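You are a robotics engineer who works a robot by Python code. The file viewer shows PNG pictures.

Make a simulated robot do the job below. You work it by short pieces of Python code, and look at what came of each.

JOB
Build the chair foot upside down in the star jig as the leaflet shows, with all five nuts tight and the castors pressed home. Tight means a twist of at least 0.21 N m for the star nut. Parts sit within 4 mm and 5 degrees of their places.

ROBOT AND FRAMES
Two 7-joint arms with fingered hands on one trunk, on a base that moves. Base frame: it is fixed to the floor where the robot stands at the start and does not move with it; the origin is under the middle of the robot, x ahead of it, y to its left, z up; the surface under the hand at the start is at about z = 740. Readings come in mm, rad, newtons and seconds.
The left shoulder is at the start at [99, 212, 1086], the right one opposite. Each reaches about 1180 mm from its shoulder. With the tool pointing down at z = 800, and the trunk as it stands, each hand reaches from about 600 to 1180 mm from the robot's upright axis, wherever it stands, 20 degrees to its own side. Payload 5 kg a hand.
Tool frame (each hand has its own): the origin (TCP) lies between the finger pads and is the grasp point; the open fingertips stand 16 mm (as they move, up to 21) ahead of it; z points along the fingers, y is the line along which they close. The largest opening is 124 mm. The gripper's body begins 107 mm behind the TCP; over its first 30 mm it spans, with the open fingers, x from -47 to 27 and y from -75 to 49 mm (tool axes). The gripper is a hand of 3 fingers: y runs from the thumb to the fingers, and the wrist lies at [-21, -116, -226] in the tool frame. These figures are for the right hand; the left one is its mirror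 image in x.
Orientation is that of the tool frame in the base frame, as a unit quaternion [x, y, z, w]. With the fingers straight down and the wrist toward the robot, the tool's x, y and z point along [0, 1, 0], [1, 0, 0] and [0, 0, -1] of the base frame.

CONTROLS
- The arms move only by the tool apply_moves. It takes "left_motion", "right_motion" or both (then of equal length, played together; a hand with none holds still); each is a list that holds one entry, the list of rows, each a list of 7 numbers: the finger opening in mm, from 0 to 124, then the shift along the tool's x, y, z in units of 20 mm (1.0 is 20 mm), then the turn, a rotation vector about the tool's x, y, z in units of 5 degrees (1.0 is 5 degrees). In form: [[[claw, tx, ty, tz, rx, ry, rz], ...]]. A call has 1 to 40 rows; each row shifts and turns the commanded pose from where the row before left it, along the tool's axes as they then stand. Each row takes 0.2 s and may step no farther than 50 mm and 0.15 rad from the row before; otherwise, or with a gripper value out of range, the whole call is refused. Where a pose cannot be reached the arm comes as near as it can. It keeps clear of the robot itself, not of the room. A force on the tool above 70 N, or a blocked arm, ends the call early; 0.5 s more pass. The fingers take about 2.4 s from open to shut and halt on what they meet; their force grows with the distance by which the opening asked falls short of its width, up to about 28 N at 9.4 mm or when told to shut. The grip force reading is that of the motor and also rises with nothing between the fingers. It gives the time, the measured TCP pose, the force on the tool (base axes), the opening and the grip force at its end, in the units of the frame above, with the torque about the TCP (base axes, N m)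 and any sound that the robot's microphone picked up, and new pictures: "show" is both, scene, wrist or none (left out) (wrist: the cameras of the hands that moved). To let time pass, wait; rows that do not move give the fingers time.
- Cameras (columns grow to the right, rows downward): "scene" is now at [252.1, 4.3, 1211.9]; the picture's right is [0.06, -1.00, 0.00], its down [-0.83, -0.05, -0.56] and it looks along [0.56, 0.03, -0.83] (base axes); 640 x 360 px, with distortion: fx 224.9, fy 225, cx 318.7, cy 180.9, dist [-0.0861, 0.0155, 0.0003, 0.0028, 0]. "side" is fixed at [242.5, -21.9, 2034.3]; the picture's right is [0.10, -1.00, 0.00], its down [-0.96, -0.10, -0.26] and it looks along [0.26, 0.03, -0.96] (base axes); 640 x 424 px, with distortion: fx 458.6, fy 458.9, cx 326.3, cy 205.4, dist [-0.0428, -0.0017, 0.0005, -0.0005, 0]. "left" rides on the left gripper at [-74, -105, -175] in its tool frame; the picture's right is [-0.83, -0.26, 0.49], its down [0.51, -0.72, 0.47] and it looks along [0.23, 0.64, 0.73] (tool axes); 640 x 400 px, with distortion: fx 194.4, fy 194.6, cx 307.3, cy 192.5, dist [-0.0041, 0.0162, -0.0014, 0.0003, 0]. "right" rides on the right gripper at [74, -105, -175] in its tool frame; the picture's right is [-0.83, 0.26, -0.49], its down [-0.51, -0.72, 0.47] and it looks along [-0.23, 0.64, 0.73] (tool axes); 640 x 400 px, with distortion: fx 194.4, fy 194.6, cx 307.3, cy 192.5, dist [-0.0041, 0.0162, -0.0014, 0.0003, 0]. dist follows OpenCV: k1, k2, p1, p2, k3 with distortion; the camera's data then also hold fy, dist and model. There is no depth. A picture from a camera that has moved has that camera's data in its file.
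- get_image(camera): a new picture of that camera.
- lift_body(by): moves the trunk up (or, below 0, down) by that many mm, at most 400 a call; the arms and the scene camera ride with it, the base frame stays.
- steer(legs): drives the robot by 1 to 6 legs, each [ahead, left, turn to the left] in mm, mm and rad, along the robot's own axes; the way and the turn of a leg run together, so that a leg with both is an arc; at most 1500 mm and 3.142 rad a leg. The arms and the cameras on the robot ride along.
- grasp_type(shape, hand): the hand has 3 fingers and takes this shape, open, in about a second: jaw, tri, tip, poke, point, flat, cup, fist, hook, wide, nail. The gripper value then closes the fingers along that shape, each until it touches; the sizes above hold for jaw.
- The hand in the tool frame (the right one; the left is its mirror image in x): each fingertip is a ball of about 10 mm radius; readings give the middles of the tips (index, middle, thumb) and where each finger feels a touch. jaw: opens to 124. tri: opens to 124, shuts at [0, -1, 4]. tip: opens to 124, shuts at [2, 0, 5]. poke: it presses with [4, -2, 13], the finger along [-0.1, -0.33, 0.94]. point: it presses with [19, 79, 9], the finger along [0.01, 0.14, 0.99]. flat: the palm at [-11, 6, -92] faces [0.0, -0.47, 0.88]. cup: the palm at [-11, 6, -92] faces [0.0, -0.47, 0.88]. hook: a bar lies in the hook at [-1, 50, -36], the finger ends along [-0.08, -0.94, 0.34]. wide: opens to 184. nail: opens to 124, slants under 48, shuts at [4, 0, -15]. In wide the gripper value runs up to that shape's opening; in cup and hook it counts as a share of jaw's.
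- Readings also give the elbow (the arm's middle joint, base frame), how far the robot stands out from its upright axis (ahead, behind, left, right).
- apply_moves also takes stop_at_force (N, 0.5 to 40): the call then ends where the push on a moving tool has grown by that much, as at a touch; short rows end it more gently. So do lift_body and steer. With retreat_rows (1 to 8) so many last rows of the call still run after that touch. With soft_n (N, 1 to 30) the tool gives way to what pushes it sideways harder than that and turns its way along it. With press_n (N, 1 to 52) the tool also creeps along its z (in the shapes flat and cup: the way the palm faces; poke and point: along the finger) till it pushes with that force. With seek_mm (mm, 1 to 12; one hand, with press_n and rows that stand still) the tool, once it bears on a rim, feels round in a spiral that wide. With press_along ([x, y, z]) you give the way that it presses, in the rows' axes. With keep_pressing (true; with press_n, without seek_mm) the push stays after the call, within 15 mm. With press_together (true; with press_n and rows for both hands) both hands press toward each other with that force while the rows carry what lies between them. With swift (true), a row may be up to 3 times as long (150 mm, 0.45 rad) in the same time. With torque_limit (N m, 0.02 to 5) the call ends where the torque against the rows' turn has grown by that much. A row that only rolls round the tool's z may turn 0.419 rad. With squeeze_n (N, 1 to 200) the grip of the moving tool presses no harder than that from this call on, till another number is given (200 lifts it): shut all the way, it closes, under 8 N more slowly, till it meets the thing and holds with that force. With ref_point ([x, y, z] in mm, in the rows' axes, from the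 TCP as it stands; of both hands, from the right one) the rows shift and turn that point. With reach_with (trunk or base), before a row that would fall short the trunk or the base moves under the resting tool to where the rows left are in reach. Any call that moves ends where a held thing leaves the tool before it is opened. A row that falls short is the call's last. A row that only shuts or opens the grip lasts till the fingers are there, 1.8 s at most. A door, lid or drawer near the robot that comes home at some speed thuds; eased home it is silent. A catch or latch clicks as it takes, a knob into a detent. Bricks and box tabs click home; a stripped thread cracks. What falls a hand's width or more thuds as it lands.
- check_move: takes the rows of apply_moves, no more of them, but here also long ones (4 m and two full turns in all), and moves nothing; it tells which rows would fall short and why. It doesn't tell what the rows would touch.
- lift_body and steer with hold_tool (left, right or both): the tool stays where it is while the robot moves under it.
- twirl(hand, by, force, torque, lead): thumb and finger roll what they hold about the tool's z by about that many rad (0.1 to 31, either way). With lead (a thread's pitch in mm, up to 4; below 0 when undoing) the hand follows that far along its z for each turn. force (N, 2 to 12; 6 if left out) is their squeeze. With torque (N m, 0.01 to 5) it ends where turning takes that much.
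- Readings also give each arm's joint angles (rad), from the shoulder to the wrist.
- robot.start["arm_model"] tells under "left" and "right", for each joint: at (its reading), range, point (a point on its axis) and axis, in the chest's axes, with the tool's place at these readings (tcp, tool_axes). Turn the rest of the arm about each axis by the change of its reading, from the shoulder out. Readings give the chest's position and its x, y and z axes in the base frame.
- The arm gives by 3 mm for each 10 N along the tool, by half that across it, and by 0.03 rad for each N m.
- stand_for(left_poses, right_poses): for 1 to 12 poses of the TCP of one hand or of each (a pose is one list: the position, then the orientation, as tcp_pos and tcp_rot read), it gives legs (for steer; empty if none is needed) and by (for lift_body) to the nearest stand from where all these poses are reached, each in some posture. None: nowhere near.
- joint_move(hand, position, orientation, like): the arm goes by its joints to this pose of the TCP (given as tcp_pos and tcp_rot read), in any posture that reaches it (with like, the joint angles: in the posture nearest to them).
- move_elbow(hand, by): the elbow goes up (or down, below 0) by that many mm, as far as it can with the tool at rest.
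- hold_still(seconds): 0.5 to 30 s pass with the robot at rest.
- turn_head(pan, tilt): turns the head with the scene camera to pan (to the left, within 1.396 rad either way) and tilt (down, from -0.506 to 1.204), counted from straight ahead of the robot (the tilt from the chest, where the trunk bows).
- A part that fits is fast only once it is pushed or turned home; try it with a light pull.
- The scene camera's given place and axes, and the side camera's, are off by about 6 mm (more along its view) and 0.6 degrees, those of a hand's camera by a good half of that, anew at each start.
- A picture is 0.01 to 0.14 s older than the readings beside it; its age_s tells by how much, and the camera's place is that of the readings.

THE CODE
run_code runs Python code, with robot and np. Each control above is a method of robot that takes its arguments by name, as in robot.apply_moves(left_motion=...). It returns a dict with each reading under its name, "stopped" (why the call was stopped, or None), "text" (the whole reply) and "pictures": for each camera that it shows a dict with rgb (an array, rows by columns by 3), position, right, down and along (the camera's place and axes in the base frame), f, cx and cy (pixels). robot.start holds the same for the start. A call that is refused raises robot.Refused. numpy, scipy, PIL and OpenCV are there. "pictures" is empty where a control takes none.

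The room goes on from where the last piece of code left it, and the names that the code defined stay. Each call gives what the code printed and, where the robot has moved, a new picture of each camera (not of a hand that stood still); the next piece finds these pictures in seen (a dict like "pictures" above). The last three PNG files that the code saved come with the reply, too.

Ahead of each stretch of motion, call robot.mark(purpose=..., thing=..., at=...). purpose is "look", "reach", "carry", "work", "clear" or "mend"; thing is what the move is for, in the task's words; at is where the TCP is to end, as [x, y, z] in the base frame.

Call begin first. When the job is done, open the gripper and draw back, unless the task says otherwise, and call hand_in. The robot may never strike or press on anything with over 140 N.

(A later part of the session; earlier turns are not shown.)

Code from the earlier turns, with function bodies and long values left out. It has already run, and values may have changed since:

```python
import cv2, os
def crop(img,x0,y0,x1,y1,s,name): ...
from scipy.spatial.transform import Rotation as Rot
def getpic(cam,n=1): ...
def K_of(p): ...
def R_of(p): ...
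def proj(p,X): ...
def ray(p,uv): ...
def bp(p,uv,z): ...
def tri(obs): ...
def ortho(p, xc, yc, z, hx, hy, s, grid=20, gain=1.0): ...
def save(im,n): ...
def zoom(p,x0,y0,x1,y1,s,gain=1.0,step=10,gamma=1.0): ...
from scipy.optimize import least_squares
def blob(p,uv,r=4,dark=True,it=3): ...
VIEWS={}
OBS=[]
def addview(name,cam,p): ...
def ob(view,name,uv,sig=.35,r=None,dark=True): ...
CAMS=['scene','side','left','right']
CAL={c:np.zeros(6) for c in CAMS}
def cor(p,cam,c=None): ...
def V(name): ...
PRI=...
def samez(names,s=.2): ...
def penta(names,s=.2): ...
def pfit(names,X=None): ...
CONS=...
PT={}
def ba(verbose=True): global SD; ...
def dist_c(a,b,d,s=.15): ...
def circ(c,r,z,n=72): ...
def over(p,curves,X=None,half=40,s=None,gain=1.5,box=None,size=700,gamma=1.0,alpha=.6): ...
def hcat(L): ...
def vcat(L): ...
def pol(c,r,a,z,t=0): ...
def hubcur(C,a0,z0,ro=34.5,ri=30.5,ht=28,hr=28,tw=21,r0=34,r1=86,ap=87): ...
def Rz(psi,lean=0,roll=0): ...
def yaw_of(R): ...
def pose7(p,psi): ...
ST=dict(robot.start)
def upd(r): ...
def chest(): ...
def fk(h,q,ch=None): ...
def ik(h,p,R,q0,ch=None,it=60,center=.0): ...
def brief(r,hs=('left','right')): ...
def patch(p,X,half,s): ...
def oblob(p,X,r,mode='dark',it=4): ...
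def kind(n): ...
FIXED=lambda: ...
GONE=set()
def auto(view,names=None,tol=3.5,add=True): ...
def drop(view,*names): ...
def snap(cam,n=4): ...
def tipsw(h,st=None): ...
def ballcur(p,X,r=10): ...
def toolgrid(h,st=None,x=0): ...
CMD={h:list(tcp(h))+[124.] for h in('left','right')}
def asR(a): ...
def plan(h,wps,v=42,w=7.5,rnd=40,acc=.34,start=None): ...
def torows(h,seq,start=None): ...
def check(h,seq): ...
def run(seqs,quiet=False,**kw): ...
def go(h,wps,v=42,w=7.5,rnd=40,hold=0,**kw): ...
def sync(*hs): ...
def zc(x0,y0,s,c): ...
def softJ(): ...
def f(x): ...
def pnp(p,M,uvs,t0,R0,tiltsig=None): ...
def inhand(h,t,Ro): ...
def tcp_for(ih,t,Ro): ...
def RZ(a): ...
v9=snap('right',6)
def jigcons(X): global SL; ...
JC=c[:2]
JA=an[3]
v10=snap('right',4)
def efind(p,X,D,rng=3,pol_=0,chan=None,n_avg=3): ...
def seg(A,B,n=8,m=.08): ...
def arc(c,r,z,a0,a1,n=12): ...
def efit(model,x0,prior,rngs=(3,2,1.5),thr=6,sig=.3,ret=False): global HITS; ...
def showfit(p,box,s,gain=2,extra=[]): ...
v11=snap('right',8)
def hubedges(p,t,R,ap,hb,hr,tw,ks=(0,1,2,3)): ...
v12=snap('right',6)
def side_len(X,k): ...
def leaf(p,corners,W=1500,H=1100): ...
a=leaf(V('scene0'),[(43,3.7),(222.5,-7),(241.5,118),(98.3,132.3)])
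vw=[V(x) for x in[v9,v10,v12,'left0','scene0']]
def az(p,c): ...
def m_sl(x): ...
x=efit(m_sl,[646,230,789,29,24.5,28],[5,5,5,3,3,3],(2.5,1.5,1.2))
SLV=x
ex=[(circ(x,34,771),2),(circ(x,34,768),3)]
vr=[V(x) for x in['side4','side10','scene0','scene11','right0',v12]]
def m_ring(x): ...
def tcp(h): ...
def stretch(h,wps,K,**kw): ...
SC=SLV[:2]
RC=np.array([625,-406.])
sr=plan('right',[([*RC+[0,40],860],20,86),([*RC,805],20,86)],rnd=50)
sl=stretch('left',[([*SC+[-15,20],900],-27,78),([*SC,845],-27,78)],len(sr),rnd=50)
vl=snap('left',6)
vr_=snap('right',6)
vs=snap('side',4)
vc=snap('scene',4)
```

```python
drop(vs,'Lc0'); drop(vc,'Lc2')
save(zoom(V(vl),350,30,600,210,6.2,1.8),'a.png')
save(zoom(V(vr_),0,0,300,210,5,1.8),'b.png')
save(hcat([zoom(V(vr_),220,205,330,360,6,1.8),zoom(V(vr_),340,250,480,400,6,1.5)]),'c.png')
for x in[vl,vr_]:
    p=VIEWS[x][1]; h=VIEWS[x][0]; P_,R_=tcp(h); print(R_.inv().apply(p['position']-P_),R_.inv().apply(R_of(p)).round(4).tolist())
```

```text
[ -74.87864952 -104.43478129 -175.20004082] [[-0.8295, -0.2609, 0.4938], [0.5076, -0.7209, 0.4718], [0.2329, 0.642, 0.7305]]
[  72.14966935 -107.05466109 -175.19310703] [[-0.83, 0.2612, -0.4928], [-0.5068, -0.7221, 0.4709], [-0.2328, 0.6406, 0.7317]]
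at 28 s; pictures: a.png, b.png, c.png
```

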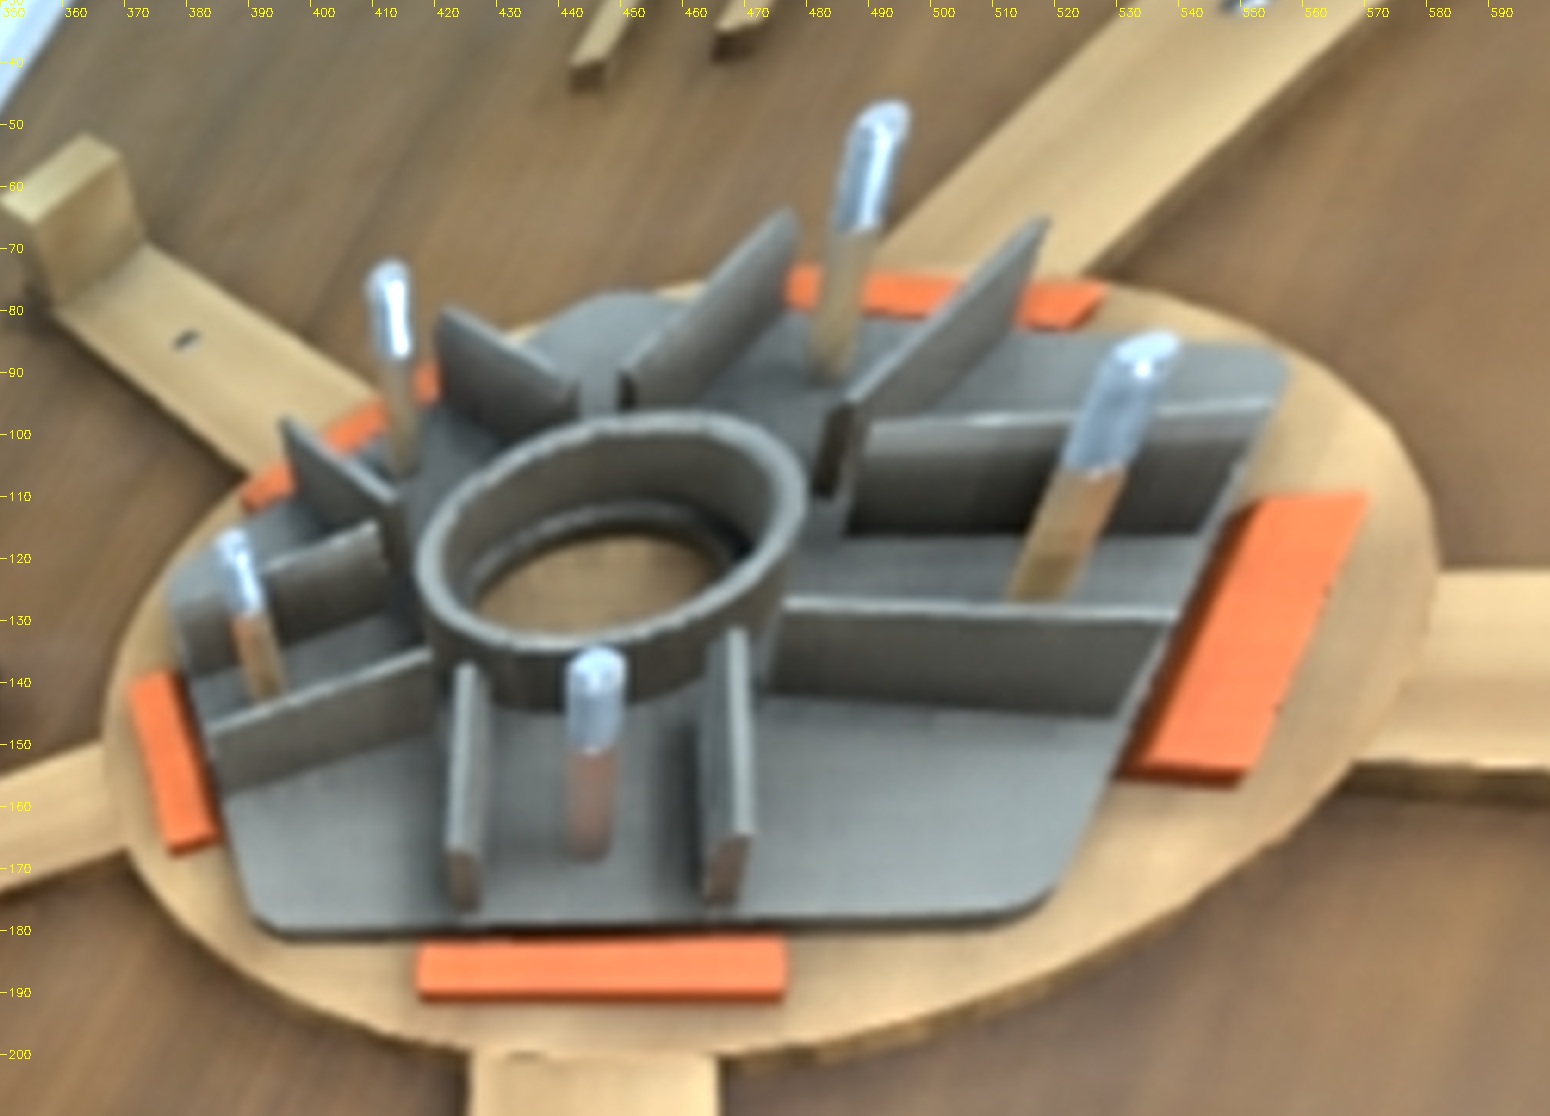

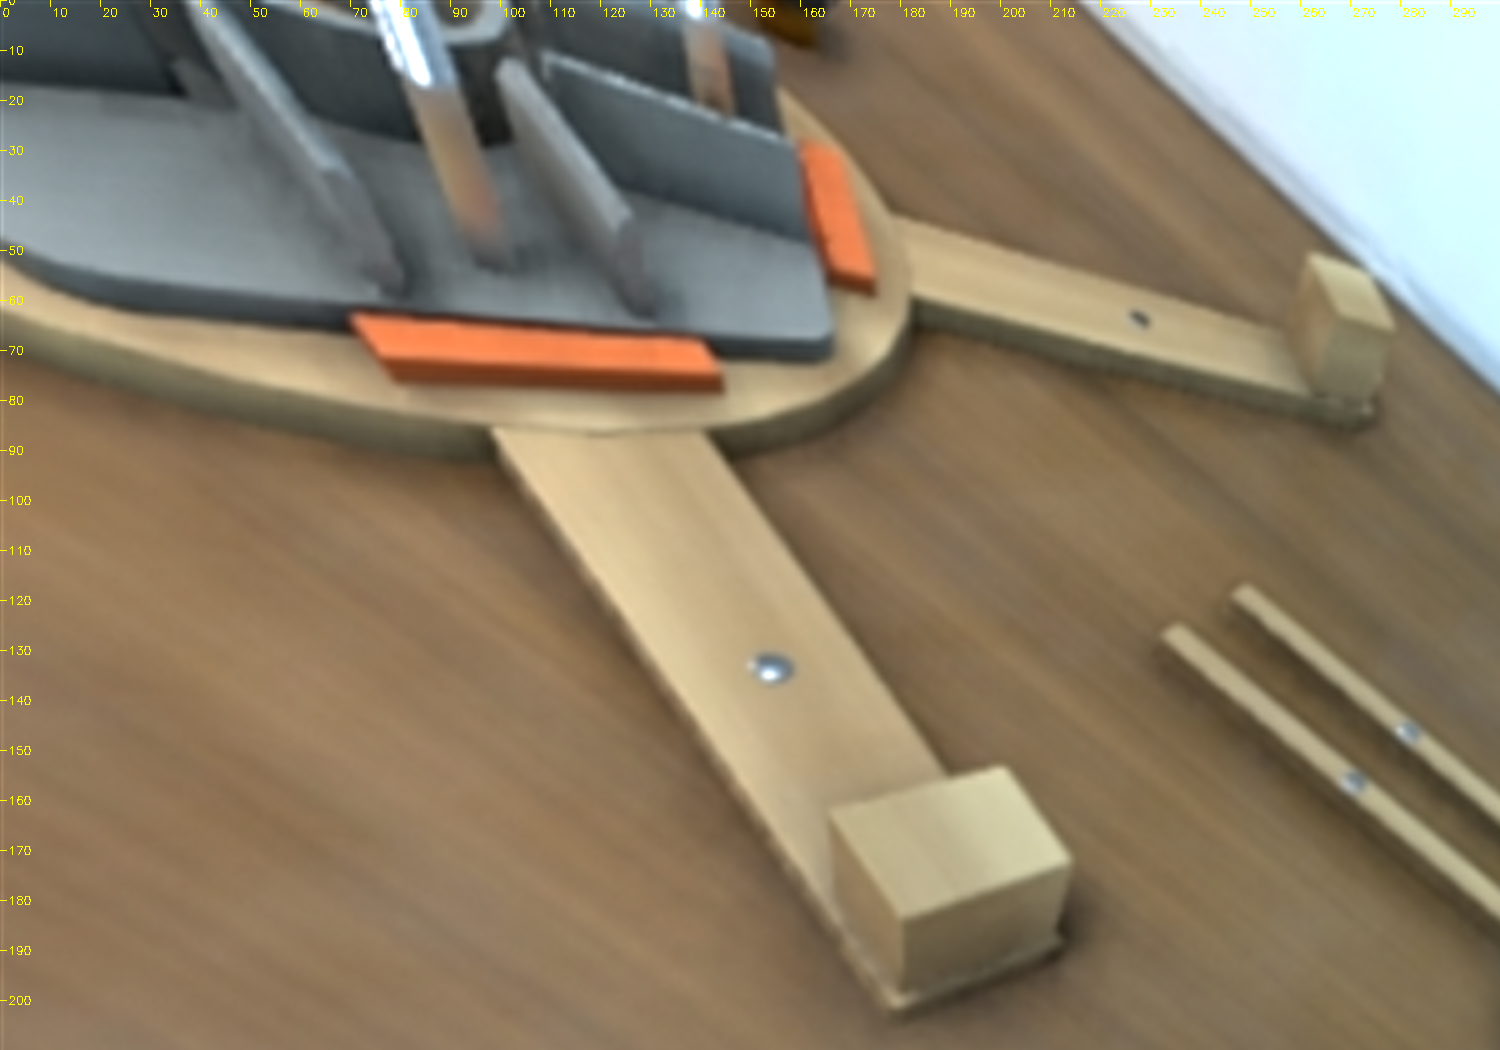

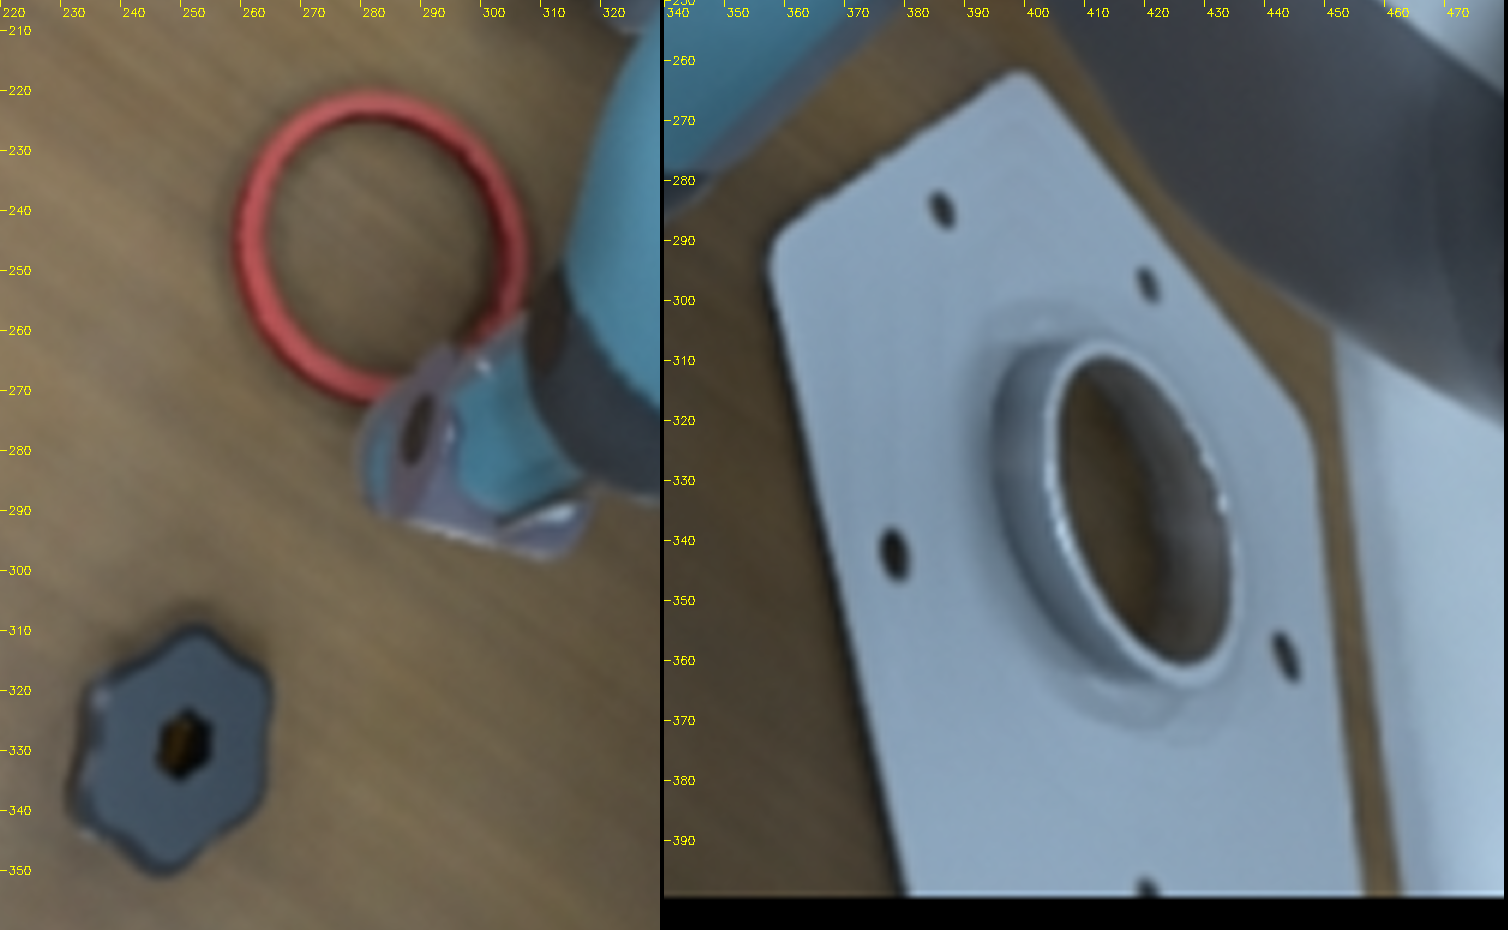

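```python
for n,(c,p) in VIEWS.items():
    if c in('left','right'):
        st=p.get('st',robot.start); P_=np.array(st[c+'_tcp_pos']); R_=Rot.from_quat(st[c+'_tcp_rot'])
        pp,RR,_,_=fk(c,st[c+'_joint angles'],(np.array(st['chest position']),np.array(st['chest axes']).T))
        print(n,R_.inv().apply(p['position']-P_).round(2),R_.inv().apply(p['along']).round(4),R_.inv().apply(p['right']).round(4),'fk-tcp',(pp-P_).round(1),p['age_s'])
for i in range(3): print(robot.get_image(camera='right')['pictures']['right']['position'])
print(seen['right']['position'],VIEWS[vr_][1]['position'], seen['left']['position'],VIEWS[vl][1]['position'])
```

```text
left0 [ -71.75 -103.45 -175.15] [0.2329 0.6427 0.7299] [-0.829  -0.2611  0.4946] fk-tcp [ 1.1  0.2 -0.1] 0.024
right0 [  71.5 -103.9 -174.9] [-0.2322  0.6407  0.7317] [-0.8304  0.2612 -0.4922] fk-tcp [ 0.8 -0.2 -1. ] 0.038
right3 [  73.31 -105.6  -174.1 ] [-0.2298  0.6426  0.7309] [-0.829   0.2641 -0.4929] fk-tcp [ 0.1 -0.8 -1.5] 0.039
right6 [  73.47 -104.36 -174.41] [-0.2327  0.6422  0.7303] [-0.832   0.2574 -0.4915] fk-tcp [-1.4 -2.1 -0.9] 0.036
right7 [  72.52 -104.29 -174.95] [-0.2322  0.6424  0.7304] [-0.8305  0.2601 -0.4926] fk-tcp [-0.4  0.5  0.2] 0.047
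right8 [  74.38 -103.44 -175.35] [-0.235   0.6388  0.7326] [-0.8285  0.2625 -0.4946] fk-tcp [-0.7  0.3 -0.7] 0.027
right9 [  72.04 -104.09 -175.13] [-0.2307  0.642   0.7312] [-0.8303  0.2618 -0.4919] fk-tcp [1.3 2.  1.4] 0.055
right12 [  70.98 -104.   -174.88] [-0.2297  0.6415  0.732 ] [-0.8302  0.2633 -0.4914] fk-tcp [ 2.4 -0.8 -0.3] 0.027
right13 [  71.81 -104.51 -175.23] [-0.2286  0.6401  0.7334] [-0.8317  0.2632 -0.489 ] fk-tcp [ 0.8 -0.  -0.4] 0.051
right14 [  72.1  -104.22 -175.61] [-0.2321  0.6432  0.7296] [-0.8299  0.2603 -0.4935] fk-tcp [1.1 0.3 0.6] 0.029
left15 [ -74.88 -104.43 -175.2 ] [0.2329 0.6421 0.7305] [-0.8295 -0.2609  0.4937] fk-tcp [-0.6 -1.4 -0.9] 0.023
right16 [  72.15 -107.05 -175.19] [-0.2328  0.6406  0.7318] [-0.83    0.2612 -0.4928] fk-tcp [-0.2  0.8 -0.6] 0.038
[ 501.2 -376.8  979.9]
[ 501.2 -376.8  979.9]
[ 501.2 -376.8  979.9]
[ 501.2 -376.8  979.9] [ 501.2 -376.8  979.9] [ 518.6  213.6 1019.1] [ 518.6  213.6 1019.1]
at 28 s; pictures: none, as the robot has not moved
```

```python
for n,c in dict(G1=(884,114),G0=(1147,347),G4=(596,662),G3=(233,541),G2=(388,271),S4b=(786,990),S4a=(417,989),S0a=(1246,772),S0b=(1369,493),S3b=(168,846),S3a=(128,679),S1a=(1108,284)).items():
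    ob(vl,n,zc(350,30,6.2,c),.3 if n[0]=='G' else .5)
drop(v12,'G2')
for n,c in dict(S1a=(384,361),S1b=(721,374),S2a=(876,276),S2b=(832,141)).items(): ob(vr_,n,zc(0,0,5,c),.5)
ob(vr_,'NE',zc(220,205,6,(184,745)),.3); PT['NE']=bp(V(vr_),zc(220,205,6,(184,745)),766)+[2.5,0,0]
for x in['side10','side4','scene11','scene0']: auto(x,['NE'])
auto(vl,['J1'],tol=5)
CONS['N']=samez(['NA','NB','NC','ND','NE'])
OBS[:]=[o for o in OBS if o[1] not in('R0','R1')]; GONE|={'R0','R1'}
DV={}
VP=np.array([.8,.8,.8,.0015,.0015,.0015])
def ba(verbose=True):
    names=sorted(set(o[1] for o in OBS))
    for n in names:
        if n not in PT:
            os_=[(V(o[0]),o[2]) for o in OBS if o[1]==n]
            PT[n]=tri(os_)[0] if len(os_)>1 else bp(os_[0][0],os_[0][1],770)
    byv={}
    for o in OBS: byv.setdefault(o[0],[]).append(o)
    vn=list(byv); idx={n:i for i,n in enumerate(names)}; nv=len(vn)
    x0=np.concatenate([CAL[c] for c in CAMS]+[DV.get(v,np.zeros(6)) for v in vn]+[PT[n] for n in names])
    pre={v:([idx[o[1]] for o in byv[v]],np.array([o[2] for o in byv[v]]),np.array([o[3] for o in byv[v]])[:,None]) for v in vn}
    def rv(x,j,rep=False):
        v=vn[j]; XX=x[24+6*nv:].reshape(-1,3); cam,p=VIEWS[v]; k=CAMS.index(cam); dv=x[24+6*j:30+6*j]
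        q=cor(p,cam,x[6*k:6*k+6]+dv); ii,uv,sg=pre[v]; e=proj(q,XX[ii])-uv
        if rep and (rep==1 or v in rep): print(v,'rms %.2f'%np.sqrt((e**2).mean()),'dpos(base)',(R_of(p).T@dv[:3]).round(1),(dv[3:]*1e3).round(1),[(o[1],ee.round(1).tolist()) for o,ee in zip(byv[v],e) if np.abs(ee).max()>max(.8,2*o[3])])
        return np.r_[(e/sg).ravel(),dv/(VP*(.02 if cam=='side' else .5 if cam=='scene' else 1))]
    def rc(x):
        XX=x[24+6*nv:].reshape(-1,3); X={n:XX[i] for n,i in idx.items()}
        return np.concatenate([x[6*k:6*k+6]/PRI[c] for k,c in enumerate(CAMS)]+[np.array(f(X),float) for f in CONS.values()]+[(XX.ravel()-x0[24+6*nv:])/500])
    res=lambda x:np.concatenate([rv(x,j) for j in range(nv)]+[rc(x)])
    sc=np.concatenate([[1,1,1,.002,.002,.002]]*(4+nv)+[np.ones(3*len(names))])
    def jac(x):
        B=[]
        for j,v in enumerate(vn):
            r0=rv(x,j); Jb=np.zeros((len(r0),len(x))); k=CAMS.index(VIEWS[v][0]); m=len(pre[v][0])
            for a in range(6):
                y=x.copy(); h=sc[a]*1e-3; y[24+6*j+a]+=h; d=(rv(y,j)-r0)/h; Jb[:,24+6*j+a]=d; Jb[:2*m,6*k+a]=d[:2*m]
            for a in range(3):
                y=x.copy(); y[24+6*nv+a::3]+=1e-3; d=(rv(y,j)-r0)/1e-3
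                for t,i in enumerate(pre[v][0]): Jb[2*t:2*t+2,24+6*nv+3*i+a]=d[2*t:2*t+2]
            B.append(Jb)
        r0=rc(x); Jb=np.zeros((len(r0),len(x)))
        for a in list(range(24))+list(range(24+6*nv,len(x))):
            y=x.copy(); h=sc[a]*1e-3; y[a]+=h; Jb[:,a]=(rc(y)-r0)/h
        return np.vstack(B+[Jb])
    s=least_squares(res,x0,jac=jac,x_scale=sc,loss='soft_l1',f_scale=2.,max_nfev=15,ftol=1e-5)
    for k,c in enumerate(CAMS): CAL[c]=s.x[6*k:6*k+6].copy()
    for j,v in enumerate(vn): DV[v]=s.x[24+6*j:30+6*j].copy()
    for n,i in idx.items(): PT[n]=s.x[24+6*nv+3*i:27+6*nv+3*i].copy()
    if verbose:
        for j in range(nv): rv(s.x,j,1 if verbose is True else verbose)
        for k,c in enumerate(CAMS): print(c,CAL[c][:3].round(1),np.degrees(CAL[c][3:]).round(2))
        print('cost',round(s.cost,1))
def V(name): return cor(VIEWS[name][1],VIEWS[name][0],CAL[VIEWS[name][0]]+DV.get(name,0))
def V0(name): return cor(VIEWS[name][1],VIEWS[name][0])
ba()
for k in 'JGHP': print(k,pfit([k+str(i) for i in range(5)]))
for n,(c,p) in VIEWS.items():
    if c in('left','right') and n in DV:
        st=p.get('st',robot.start); P_=np.array(st[c+'_tcp_pos']); R_=Rot.from_quat(st[c+'_tcp_rot']); q=V(n)
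        print(n,'given',R_.inv().apply(p['position']-P_).round(1),'fitted',R_.inv().apply(q['position']-P_).round(1),R_.inv().apply(q['along']).round(4),R_.inv().apply(q['right']).round(4))
```

```text
scene0 rms 0.37 dpos(base) [-0.1  0.1 -0. ] [-0.  -0.  -0.1] []
side0 rms 0.18 dpos(base) [-0.  0. -0.] [-0. -0.  0.] []
left0 rms 0.30 dpos(base) [ 0.6 -0.6  0.1] [ 0.3  0.7 -0.9] [('S4b', [1.3, -0.4])]
right0 rms 0.40 dpos(base) [-0.1  0.1  0.3] [ 0.1 -0.4 -0.8] [('S4a', [1.2, -0.7]), ('S1a', [1.1, 0.1])]
scene1 rms 0.09 dpos(base) [-0.  -0.   0.1] [-0.   0.1  0.1] []
side2 rms 0.14 dpos(base) [ 0. -0.  0.] [0. 0. 0.] []
right3 rms 0.18 dpos(base) [ 0.1 -0.2 -0.3] [-0.6  1.5  0.1] []
side4 rms 0.15 dpos(base) [0. 0. 0.] [ 0. -0. -0.] []
scene5 rms 0.15 dpos(base) [ 0.1 -0.  -0.1] [ 0.1 -0.1 -0.1] []
right6 rms 0.16 dpos(base) [-1.1 -0.4  0.7] [ 0.   0.4 -0.7] []
right8 rms 0.03 dpos(base) [ 0.2  0.3 -0.4] [ 0.3 -0.7  0.4] []
right9 rms 0.40 dpos(base) [-0.5  0.7  0.3] [-0.2 -0.4  0.8] []
side10 rms 0.14 dpos(base) [-0.  0. -0.] [-0. -0. -0.] []
scene11 rms 0.10 dpos(base) [0. 0. 0.] [0.  0.  0.1] []
right14 rms 0.33 dpos(base) [-0.4  0.5 -0.7] [-0.  -0.5  0.6] []
right12 rms 0.08 dpos(base) [0.  0.2 0.1] [ 0.4 -0.1 -0.3] []
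right13 rms 0.05 dpos(base) [-0.1 -0.8 -0.1] [-0.6  0.6 -0. ] []
left15 rms 0.23 dpos(base) [-0.4  0.8 -0.1] [-0.6 -0.9  1. ] []
right16 rms 0.68 dpos(base) [1.1 0.2 0.1] [ 0.5 -0.3 -0.5] [('S2b', [1.4, 2.4])]
side17 rms 0.17 dpos(base) [-0. -0. -0.] [-0.  0.  0.] []
scene18 rms 0.10 dpos(base) [ 0.1 -0.  -0. ] [ 0. -0. -0.] []
scene [-1.   1.3  4.9] [ 0.35 -0.17 -0.44]
side [ 0.4 -1.1 -2.9] [ 0.18 -0.01  0.01]
left [ 1.   0.1 -1.1] [-0.13 -0.07  0.03]
right [-0.7  1.4 -3.9] [-0.03  0.   -0.14]
cost 91.1
J (array([626.87,  -7.19, 748.19]), np.float64(190.41), array([-170.56,  -98.56,  -26.56,   45.44,  117.45]))
G (array([626.88,  -8.48, 815.34]), np.float64(70.0), array([-171.03,  -99.08,  -27.04,   44.97,  116.93]))
H (array([ 877.05, -314.81,  803.49]), np.float64(70.02), array([  11.85,  -60.34, -132.43,  155.77,   83.48]))
P (array([ 677.03, -637.97,  741.96]), np.float64(70.03), array([  -8.61,  -80.7 , -152.62,  135.36,   63.34]))
left0 given [ -71.7 -103.4 -175.2] fitted [ -73.4 -103.9 -175.5] [0.2344 0.6414 0.7306] [-0.8291 -0.2605  0.4947]
right0 given [  71.5 -103.9 -174.9] fitted [  72.3 -107.7 -177.1] [-0.232   0.6405  0.7321] [-0.8288  0.2638 -0.4934]
right3 given [  73.3 -105.6 -174.1] fitted [  73.9 -109.1 -175.7] [-0.2317  0.6422  0.7307] [-0.8275  0.2648 -0.4951]
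right6 given [  73.5 -104.4 -174.4] fitted [  73.5 -108.9 -177. ] [-0.2333  0.6421  0.7303] [-0.8303  0.2594 -0.4933]
right8 given [  74.4 -103.4 -175.3] fitted [  75.4 -107.1 -176.8] [-0.2345  0.6385  0.733 ] [-0.8276  0.2644 -0.4951]
right9 given [  72.  -104.1 -175.1] fitted [  73.6 -108.2 -177.3] [-0.2308  0.6414  0.7317] [-0.8296  0.2633 -0.4924]
right12 given [  71.  -104.  -174.9] fitted [  71.9 -107.6 -176.8] [-0.2297  0.6414  0.732 ] [-0.8288  0.2654 -0.4927]
right13 given [  71.8 -104.5 -175.2] fitted [  71.8 -108.5 -177. ] [-0.2296  0.6396  0.7336] [-0.8302  0.2646 -0.4906]
right14 given [  72.1 -104.2 -175.6] fitted [  73.4 -108.2 -176.8] [-0.232   0.6427  0.7301] [-0.829  0.262 -0.494]
left15 given [ -74.9 -104.4 -175.2] fitted [ -75.4 -106.2 -175.4] [0.236  0.6405 0.7308] [-0.8283 -0.2606  0.496 ]
right16 given [  72.1 -107.1 -175.2] fitted [  72.7 -109.6 -177.2] [-0.2326  0.6406  0.7318] [-0.8286  0.2635 -0.494 ]
at 28 s; pictures: none, as the robot has not moved
```

```python
drop(vr_,'S2b')
def CIT(h):
    Ps=[];Rs=[]
    for n,(c,p) in VIEWS.items():
        if c==h:
            st=p.get('st',robot.start); P_=np.array(st[c+'_tcp_pos']); R_=Rot.from_quat(st[c+'_tcp_rot']); q=V(n)
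            Ps.append(R_.inv().apply(q['position']-P_)); Rs.append(R_.inv()*Rot.from_matrix(R_of(q).T))
    return np.mean(Ps,0),Rot.concatenate(Rs).mean()
def toolpose(view):
    h=VIEWS[view][0]; q=V(view); cp,cR=CIT(h); R=Rot.from_matrix(R_of(q).T)*cR.inv()
    return q['position']-R.apply(cp),R
def vsync(view):
    h=VIEWS[view][0]; p,R=toolpose(view); P_,R_=tcp(h)
    print('vsync',(p-P_).round(1),np.degrees((R*R_.inv()).as_rotvec()).round(2))
    CMD[h]=[p,R,CMD[h][2]]
vw=[V(x) for x in[vl,v9,v10,v12,'left0','scene0']]
x=efit(m_sl,SLV,[5,5,5,3,3,3],(2,1.5)); SLV=x; SC=x[:2]
vsync(vl)
r=go('left',[([*SC,812],-27,None,20),([*SC,788.5],None,None,12)],rnd=5)
p,R,g=CMD['left']
r=run({'left':[(p,R,45)]*3},squeeze_n=15)
```

```text
efit n 257 med 0.16 out 11 x [644.85 230.6  789.55  29.14  24.77  29.29] sd [0.08 0.08 0.1  0.08 0.05 0.11]
vsync [-1.5 -0.1 -0.1] [0.06 0.   0.01]
t 29.6 stopped None
left [646.8 229.8 789.8] yaw -26.91 tilt [ 0.06 -0.1 ] F [-0.7, 0.0, 0.5] T [0.0, 0.01, 0.01] gap 79.2 gf 0.0
   q [0.583, 0.639, -0.314, 1.967, 0.677, -1.227, 0.033] elb [166.1, 486.4, 908.8] tips [[-7.8, 47.4, 5.3], [15.1, 48.8, 4.7], [-0.4, -49.9, 4.1]]
   err [ 1.95 -0.8   1.3 ] [-0.1  -0.06  0.09]
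    ["left joints allow a turn about the tool's z of: [3.491, -2.443]"]
t 31.6 stopped None
left [646.8 229.8 789.5] yaw -26.91 tilt [ 0.22 -0.14] F [0.8, -0.5, -0.4] T [0.01, 0.01, 0.01] gap 48.3 gf 10.3
   q [0.581, 0.639, -0.314, 1.967, 0.677, -1.227, 0.033] elb [165.1, 490.1, 908.6] tips [[-8.8, 34.5, 4.4], [15.3, 32.5, 4.2], [0.1, -36.6, 3.8]]
   err [ 1.95 -0.8   1.  ] [-0.14 -0.22  0.09]
    ['left_touch: [[-6.3, 26.0, 4.8], [13.3, 24.3, 4.2], [-1.3, -29.6, 3.9]]', "left joints allow a turn about the tool's z of: [3.491, -2.443]"]
at 32 s; pictures: scene, left, side
```

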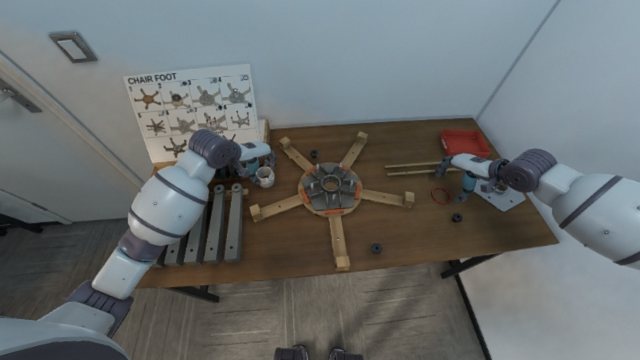

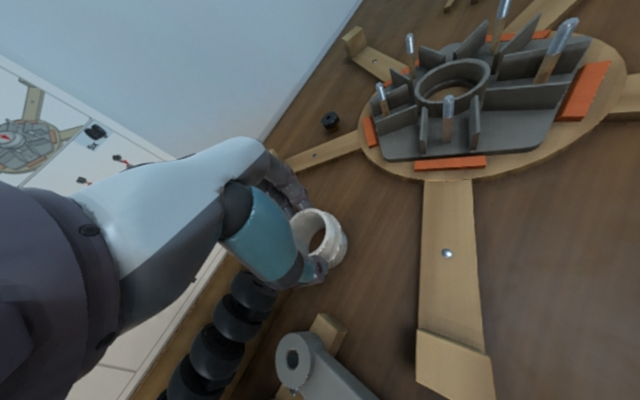

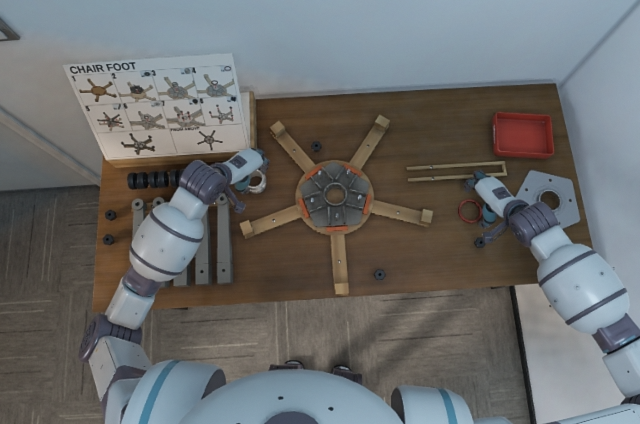

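```python
va=snap('left',4)
def m_sl1(p,vis):
    def m(x):
        a=az(p,x[:2]); return [(p,*arc(x,r,x[2]+dz,a+a0,a+a1,n),{}) for r,dz,a0,a1,n in vis]
    return m
p=V(va); save(over(p,[circ(SC,29.2,789.5),circ(SC,24.8,789.5),circ(SC,34,771.5),circ(SC,29.2,738.5)],box=(275,195,365,290),s=9,gain=1.4),'a.png')
GC=np.array(pfit(['G%d'%i for i in range(5)])[0][:2]); print(GC)
robot.mark(purpose='carry',thing='sleeve',at=[*GC.tolist(),803])
p0,R,g=CMD['left']; off=Rz(-27).apply([1.5,-1.6,0])[:2]
r=go('left',[([*p0[:2],890],None,None,25),([*(GC-off),890],None,None),([*(GC-off),843],None,None,18)],v=38,rnd=[55,35])
vb=snap('left',6); print(va,vb)
save(auto(vb),'b.png')
save(zoom(V(vb),230,150,440,340,7,1.6),'c.png')
```

```text
[626.88  -8.48]
t 35.1 stopped None
left [627.5 -12.7 843.8] yaw -27.48 tilt [0.1  0.06] F [0.5, 0.1, 0.0] T [-0.01, 0.01, 0.0] gap 48.3 gf 10.3
   q [0.791, 0.33, -0.646, 2.039, 0.346, -1.492, 0.328] elb [260.6, 344.0, 870.3] tips [[-8.7, 33.0, 5.2], [15.7, 31.6, 3.8], [0.7, -38.2, 4.3]]
   err [-0.12 -2.16  0.8 ] [ 0.06 -0.1  -0.48]
    ['left_touch: [[-5.7, 25.8, 5.0], [13.7, 23.9, 3.7], [-0.7, -30.4, 4.1]]', "left joints allow a turn about the tool's z of: [3.84, -1.745]"]
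left19 left20
at 35 s; pictures: scene, left, side, a.png, b.png, c.png
```

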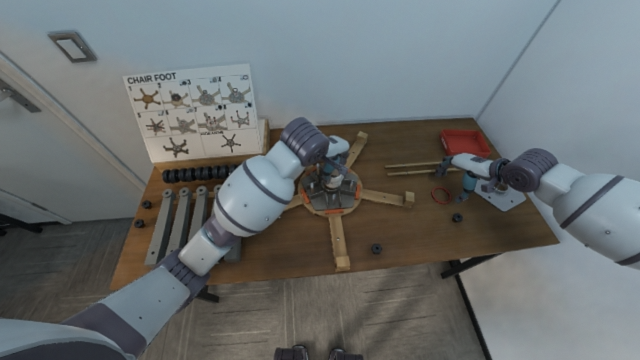

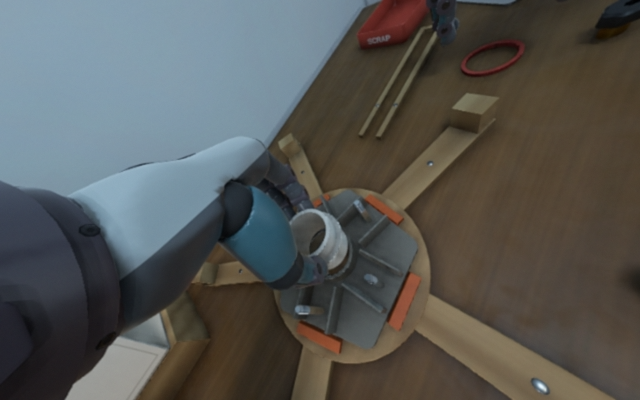

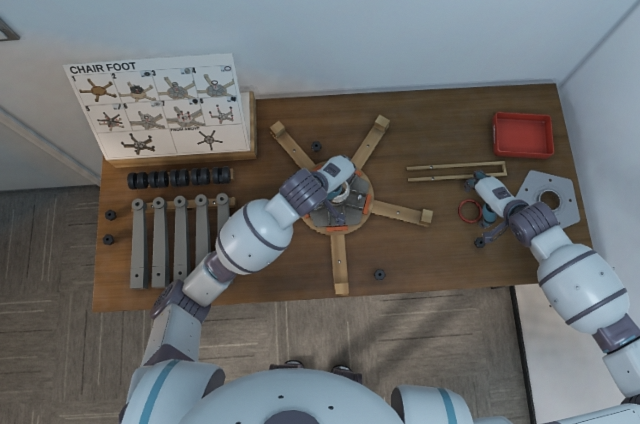

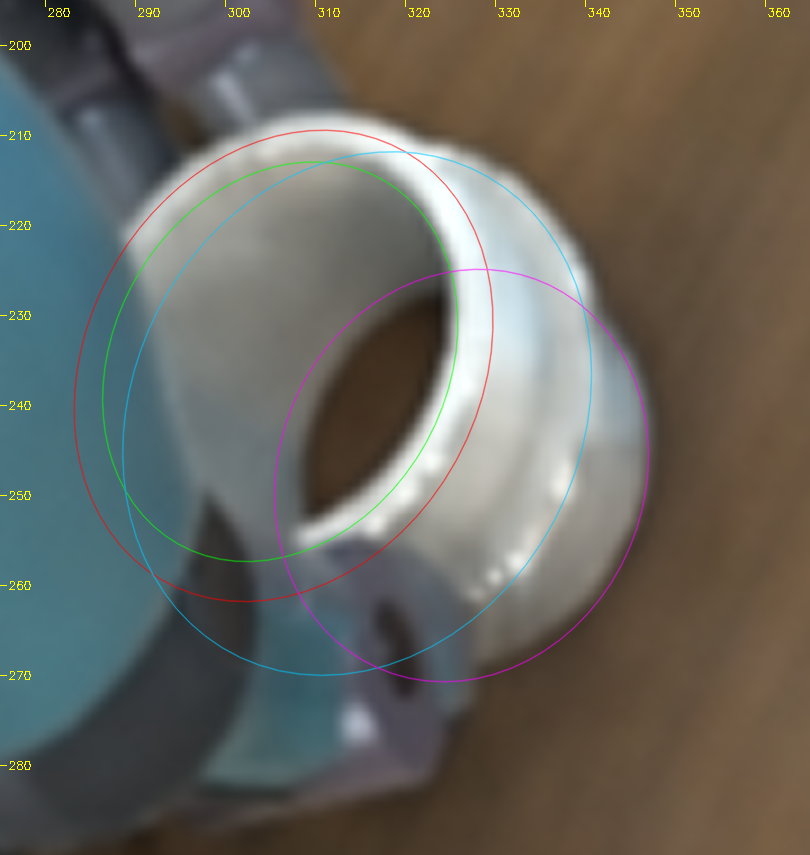

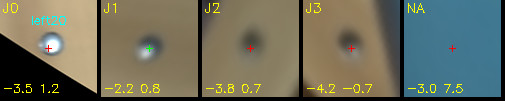

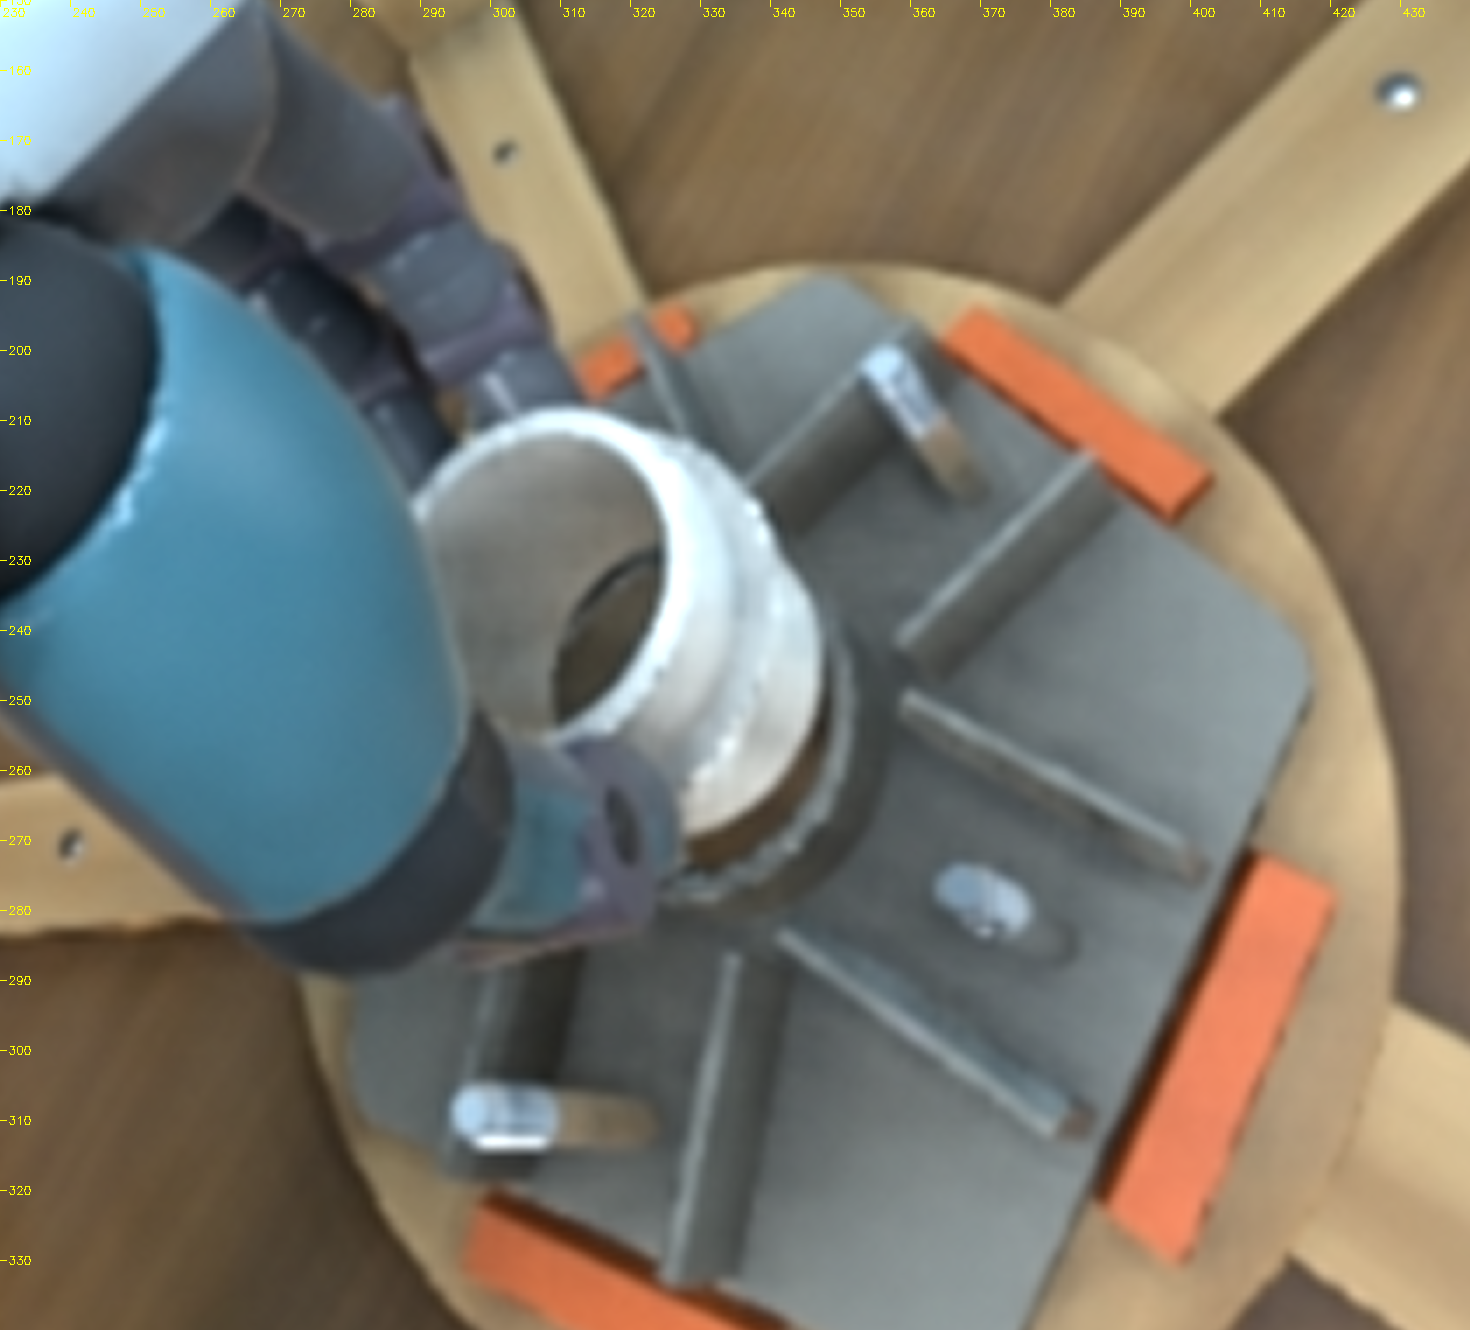

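```python
for n,c in dict(G1=(884,362),G0=(957,886),G4=(476,1110),S1b=(977,306),S1a=(1215,479),S0b=(1337,893),S0a=(1183,1268),S4a=(462,1268)).items():
    ob(vb,n,zc(230,150,7,c),.3 if n[0]=='G' else .5)
auto(vb,['J0','J1','J2','J3'],tol=6)
save(auto(va,['J2','J3','J4','Lc0','NA'],tol=6),'a.png')
VP=np.array([1.,1.,.7,.002,.002,.002])
ba([vb,va,vl,'left0'])
g=pfit(['G%d'%i for i in range(5)]); print(g); GC=g[0][:2]
for n in['left0',vl,va,vb]:
    p=VIEWS[n][1]; st=p.get('st',robot.start); P_=np.array(st['left_tcp_pos']); R_=Rot.from_quat(st['left_tcp_rot']); q=V(n)
    print(n,'given',R_.inv().apply(p['position']-P_).round(1),'fitted',R_.inv().apply(q['position']-P_).round(1))
p=V(vb); vt=[V(vl),V(v12),p]
def m_tube(x):
    L=[]
    for q,rg in zip(vt,[(0,360),(-20,200),(150,230)]):
        L+=[(q,*arc(x,x[3],x[2],*rg,24),{}),(q,*arc(x,x[4],x[2],*rg,24),{})]
    return L
xt=efit(m_tube,[*GC,783,34,30],[1,1,4,3,3],(1.5,1.2,1),thr=5)
A=hcat([showfit(vt[0],(405,85,490,150),6,1.8),showfit(vt[1],(245,225,310,295),6,2)])
def m_s(x):
    R=Rot.from_rotvec(np.radians([x[3],x[4],0])); o=[0,0]; L=[]
    for r_,z_,a0,a1,n in[(29.2,0,-110,5,14),(24.8,0,-170,10,20),(29.2,-51,-185,-100,12),(24.8,-51,0,100,12)]:
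        X,D=arc(o,r_,z_,a0,a1,n); L.append((p,R.apply(X)+x[:3],R.apply(D),{}))
    return L
tp,tR=toolpose(vb)
xs=efit(m_s,[*(tp+tR.apply([1.5,-1.6,0])),0,0],[4,4,1.5,2,2],(3,2,1.2))
B=showfit(p,(280,200,365,290),7,1.4,[(circ(xt,xt[3],xt[2]),2),(circ(xt,xt[4],xt[2]),2)])
save(hcat([A,B]),'b.png')
bot=xs[:3]+Rot.from_rotvec(np.radians([xs[3],xs[4],0])).apply([0,0,-51]); print('bottom',bot,'tube',xt,tp)
```

```text
left0 rms 0.30 dpos(base) [ 0.4 -0.8  0.1] [-0.6  1.8 -1.3] [('S4b', [1.2, -0.4])]
left15 rms 0.26 dpos(base) [-0.6  0.8 -0.1] [-1.5  0.2  0.6] [('S3a', [0.2, 1.0])]
left20 rms 0.41 dpos(base) [ 0.4 -0.6 -0.3] [ 2.  -4.7  0.1] []
left19 rms 0.08 dpos(base) [-0.   0.7  0.1] [0.3 0.5 1. ] []
scene [-1.3  1.6  5.2] [ 0.38 -0.16 -0.41]
side [ 0.1 -0.7 -2.5] [ 0.2  -0.01  0.03]
left [ 1.   0.4 -0.9] [ 0.01 -0.18  0.07]
right [-0.6  1.4 -3.9] [-0.01 -0.01 -0.08]
cost 101.0
(array([627.16,  -8.57, 815.06]), np.float64(70.01), array([-171.06,  -99.09,  -27.05,   44.96,  116.94]))
left0 given [ -71.7 -103.4 -175.2] fitted [ -73.3 -104.1 -175.2]
left15 given [ -74.9 -104.4 -175.2] fitted [ -75.2 -106.5 -175.1]
left19 given [ -73.9 -104.3 -174.9] fitted [ -74.1 -105.7 -175. ]
left20 given [ -74.2 -104.9 -173.2] fitted [ -75.3 -105.4 -172.9]
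efit n 140 med 0.18 out 0 x [627.32  -8.18 778.6   34.05  29.69] sd [0.11 0.12 0.19 0.07 0.09]
efit n 55 med 0.06 out 0 x [627.75 -13.16 842.65  -0.27   0.75] sd [0.37 0.11 0.49 0.25 0.25]
bottom [627.08736327 -13.402304   791.65055328] tube [627.31792233  -8.18225474 778.60369583  34.05435551  29.69111251] [627.60539577 -13.27211623 842.49478471]
at 35 s; pictures: a.png, b.png
```

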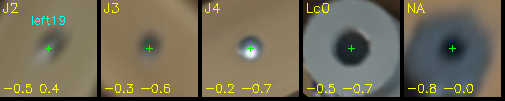

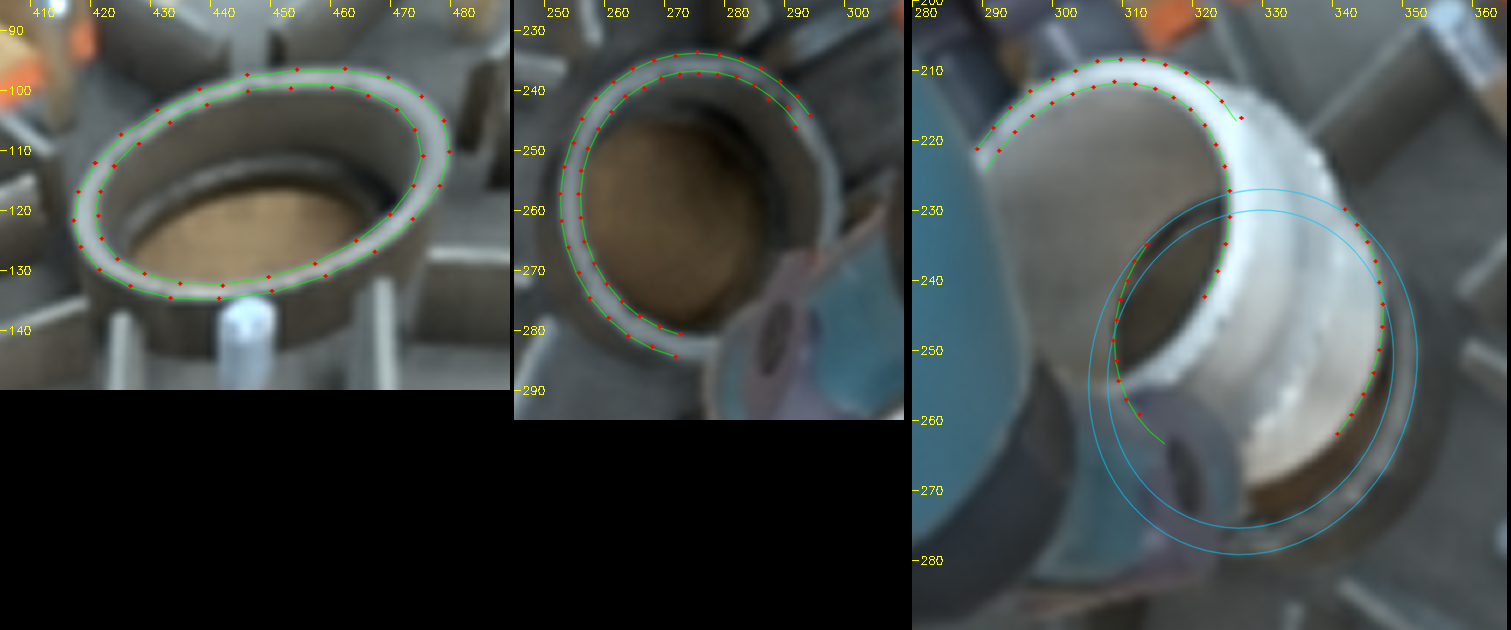

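```python
vsync(vb); p,R,g=CMD['left']
d=np.array([627.25,-8.35])-bot[:2]; print(d)
R2=Rot.from_rotvec(np.radians([.15,-.45,0]))*R
q=p+[*d,0]; q=q+(R.apply([0,0,51])-R2.apply([0,0,51]))
r=go('left',[(q-[0,0,6],R2,None,5),(q-[0,0,18],None,None,3),(q-[0,0,43],None,None,4)],rnd=2,stop_at_force=6)
```

```text
vsync [ 0.1 -0.6 -1.3] [-0.08 -0.16  0.21]
[0.16263673 5.052304  ]
t 38.2 stopped stopped in row 13 (left hand): the force on the tool changed by as much as was asked; the commanded pose now lies on the row's line, as far along as the tool got
left [628.3  -7.5 809.7] yaw -27.33 tilt [0.67 0.  ] F [0.3, -0.9, 2.3] T [0.0, -0.05, -0.02] gap 48.6 gf 9.9
   q [0.749, 0.346, -0.651, 2.009, 0.323, -1.414, 0.314] elb [243.4, 351.0, 864.9] tips [[-8.2, 32.8, 4.9], [15.0, 30.7, 3.5], [-0.4, -36.8, 4.0]]
   err [ 0.93  0.85 10.21] [-0.12  0.04 -0.05]
    ['left_touch: [[-6.2, 27.1, 5.3], [12.4, 24.1, 4.2], [-1.3, -30.9, 4.3]]', "left joints allow a turn about the tool's z of: [3.84, -1.92]", "stopped in row 13 (left hand): the force on the tool changed by as much as was asked; the commanded pose now lies on the row's line, as far along as the tool got"]
at 38 s; pictures: scene, left, side
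```

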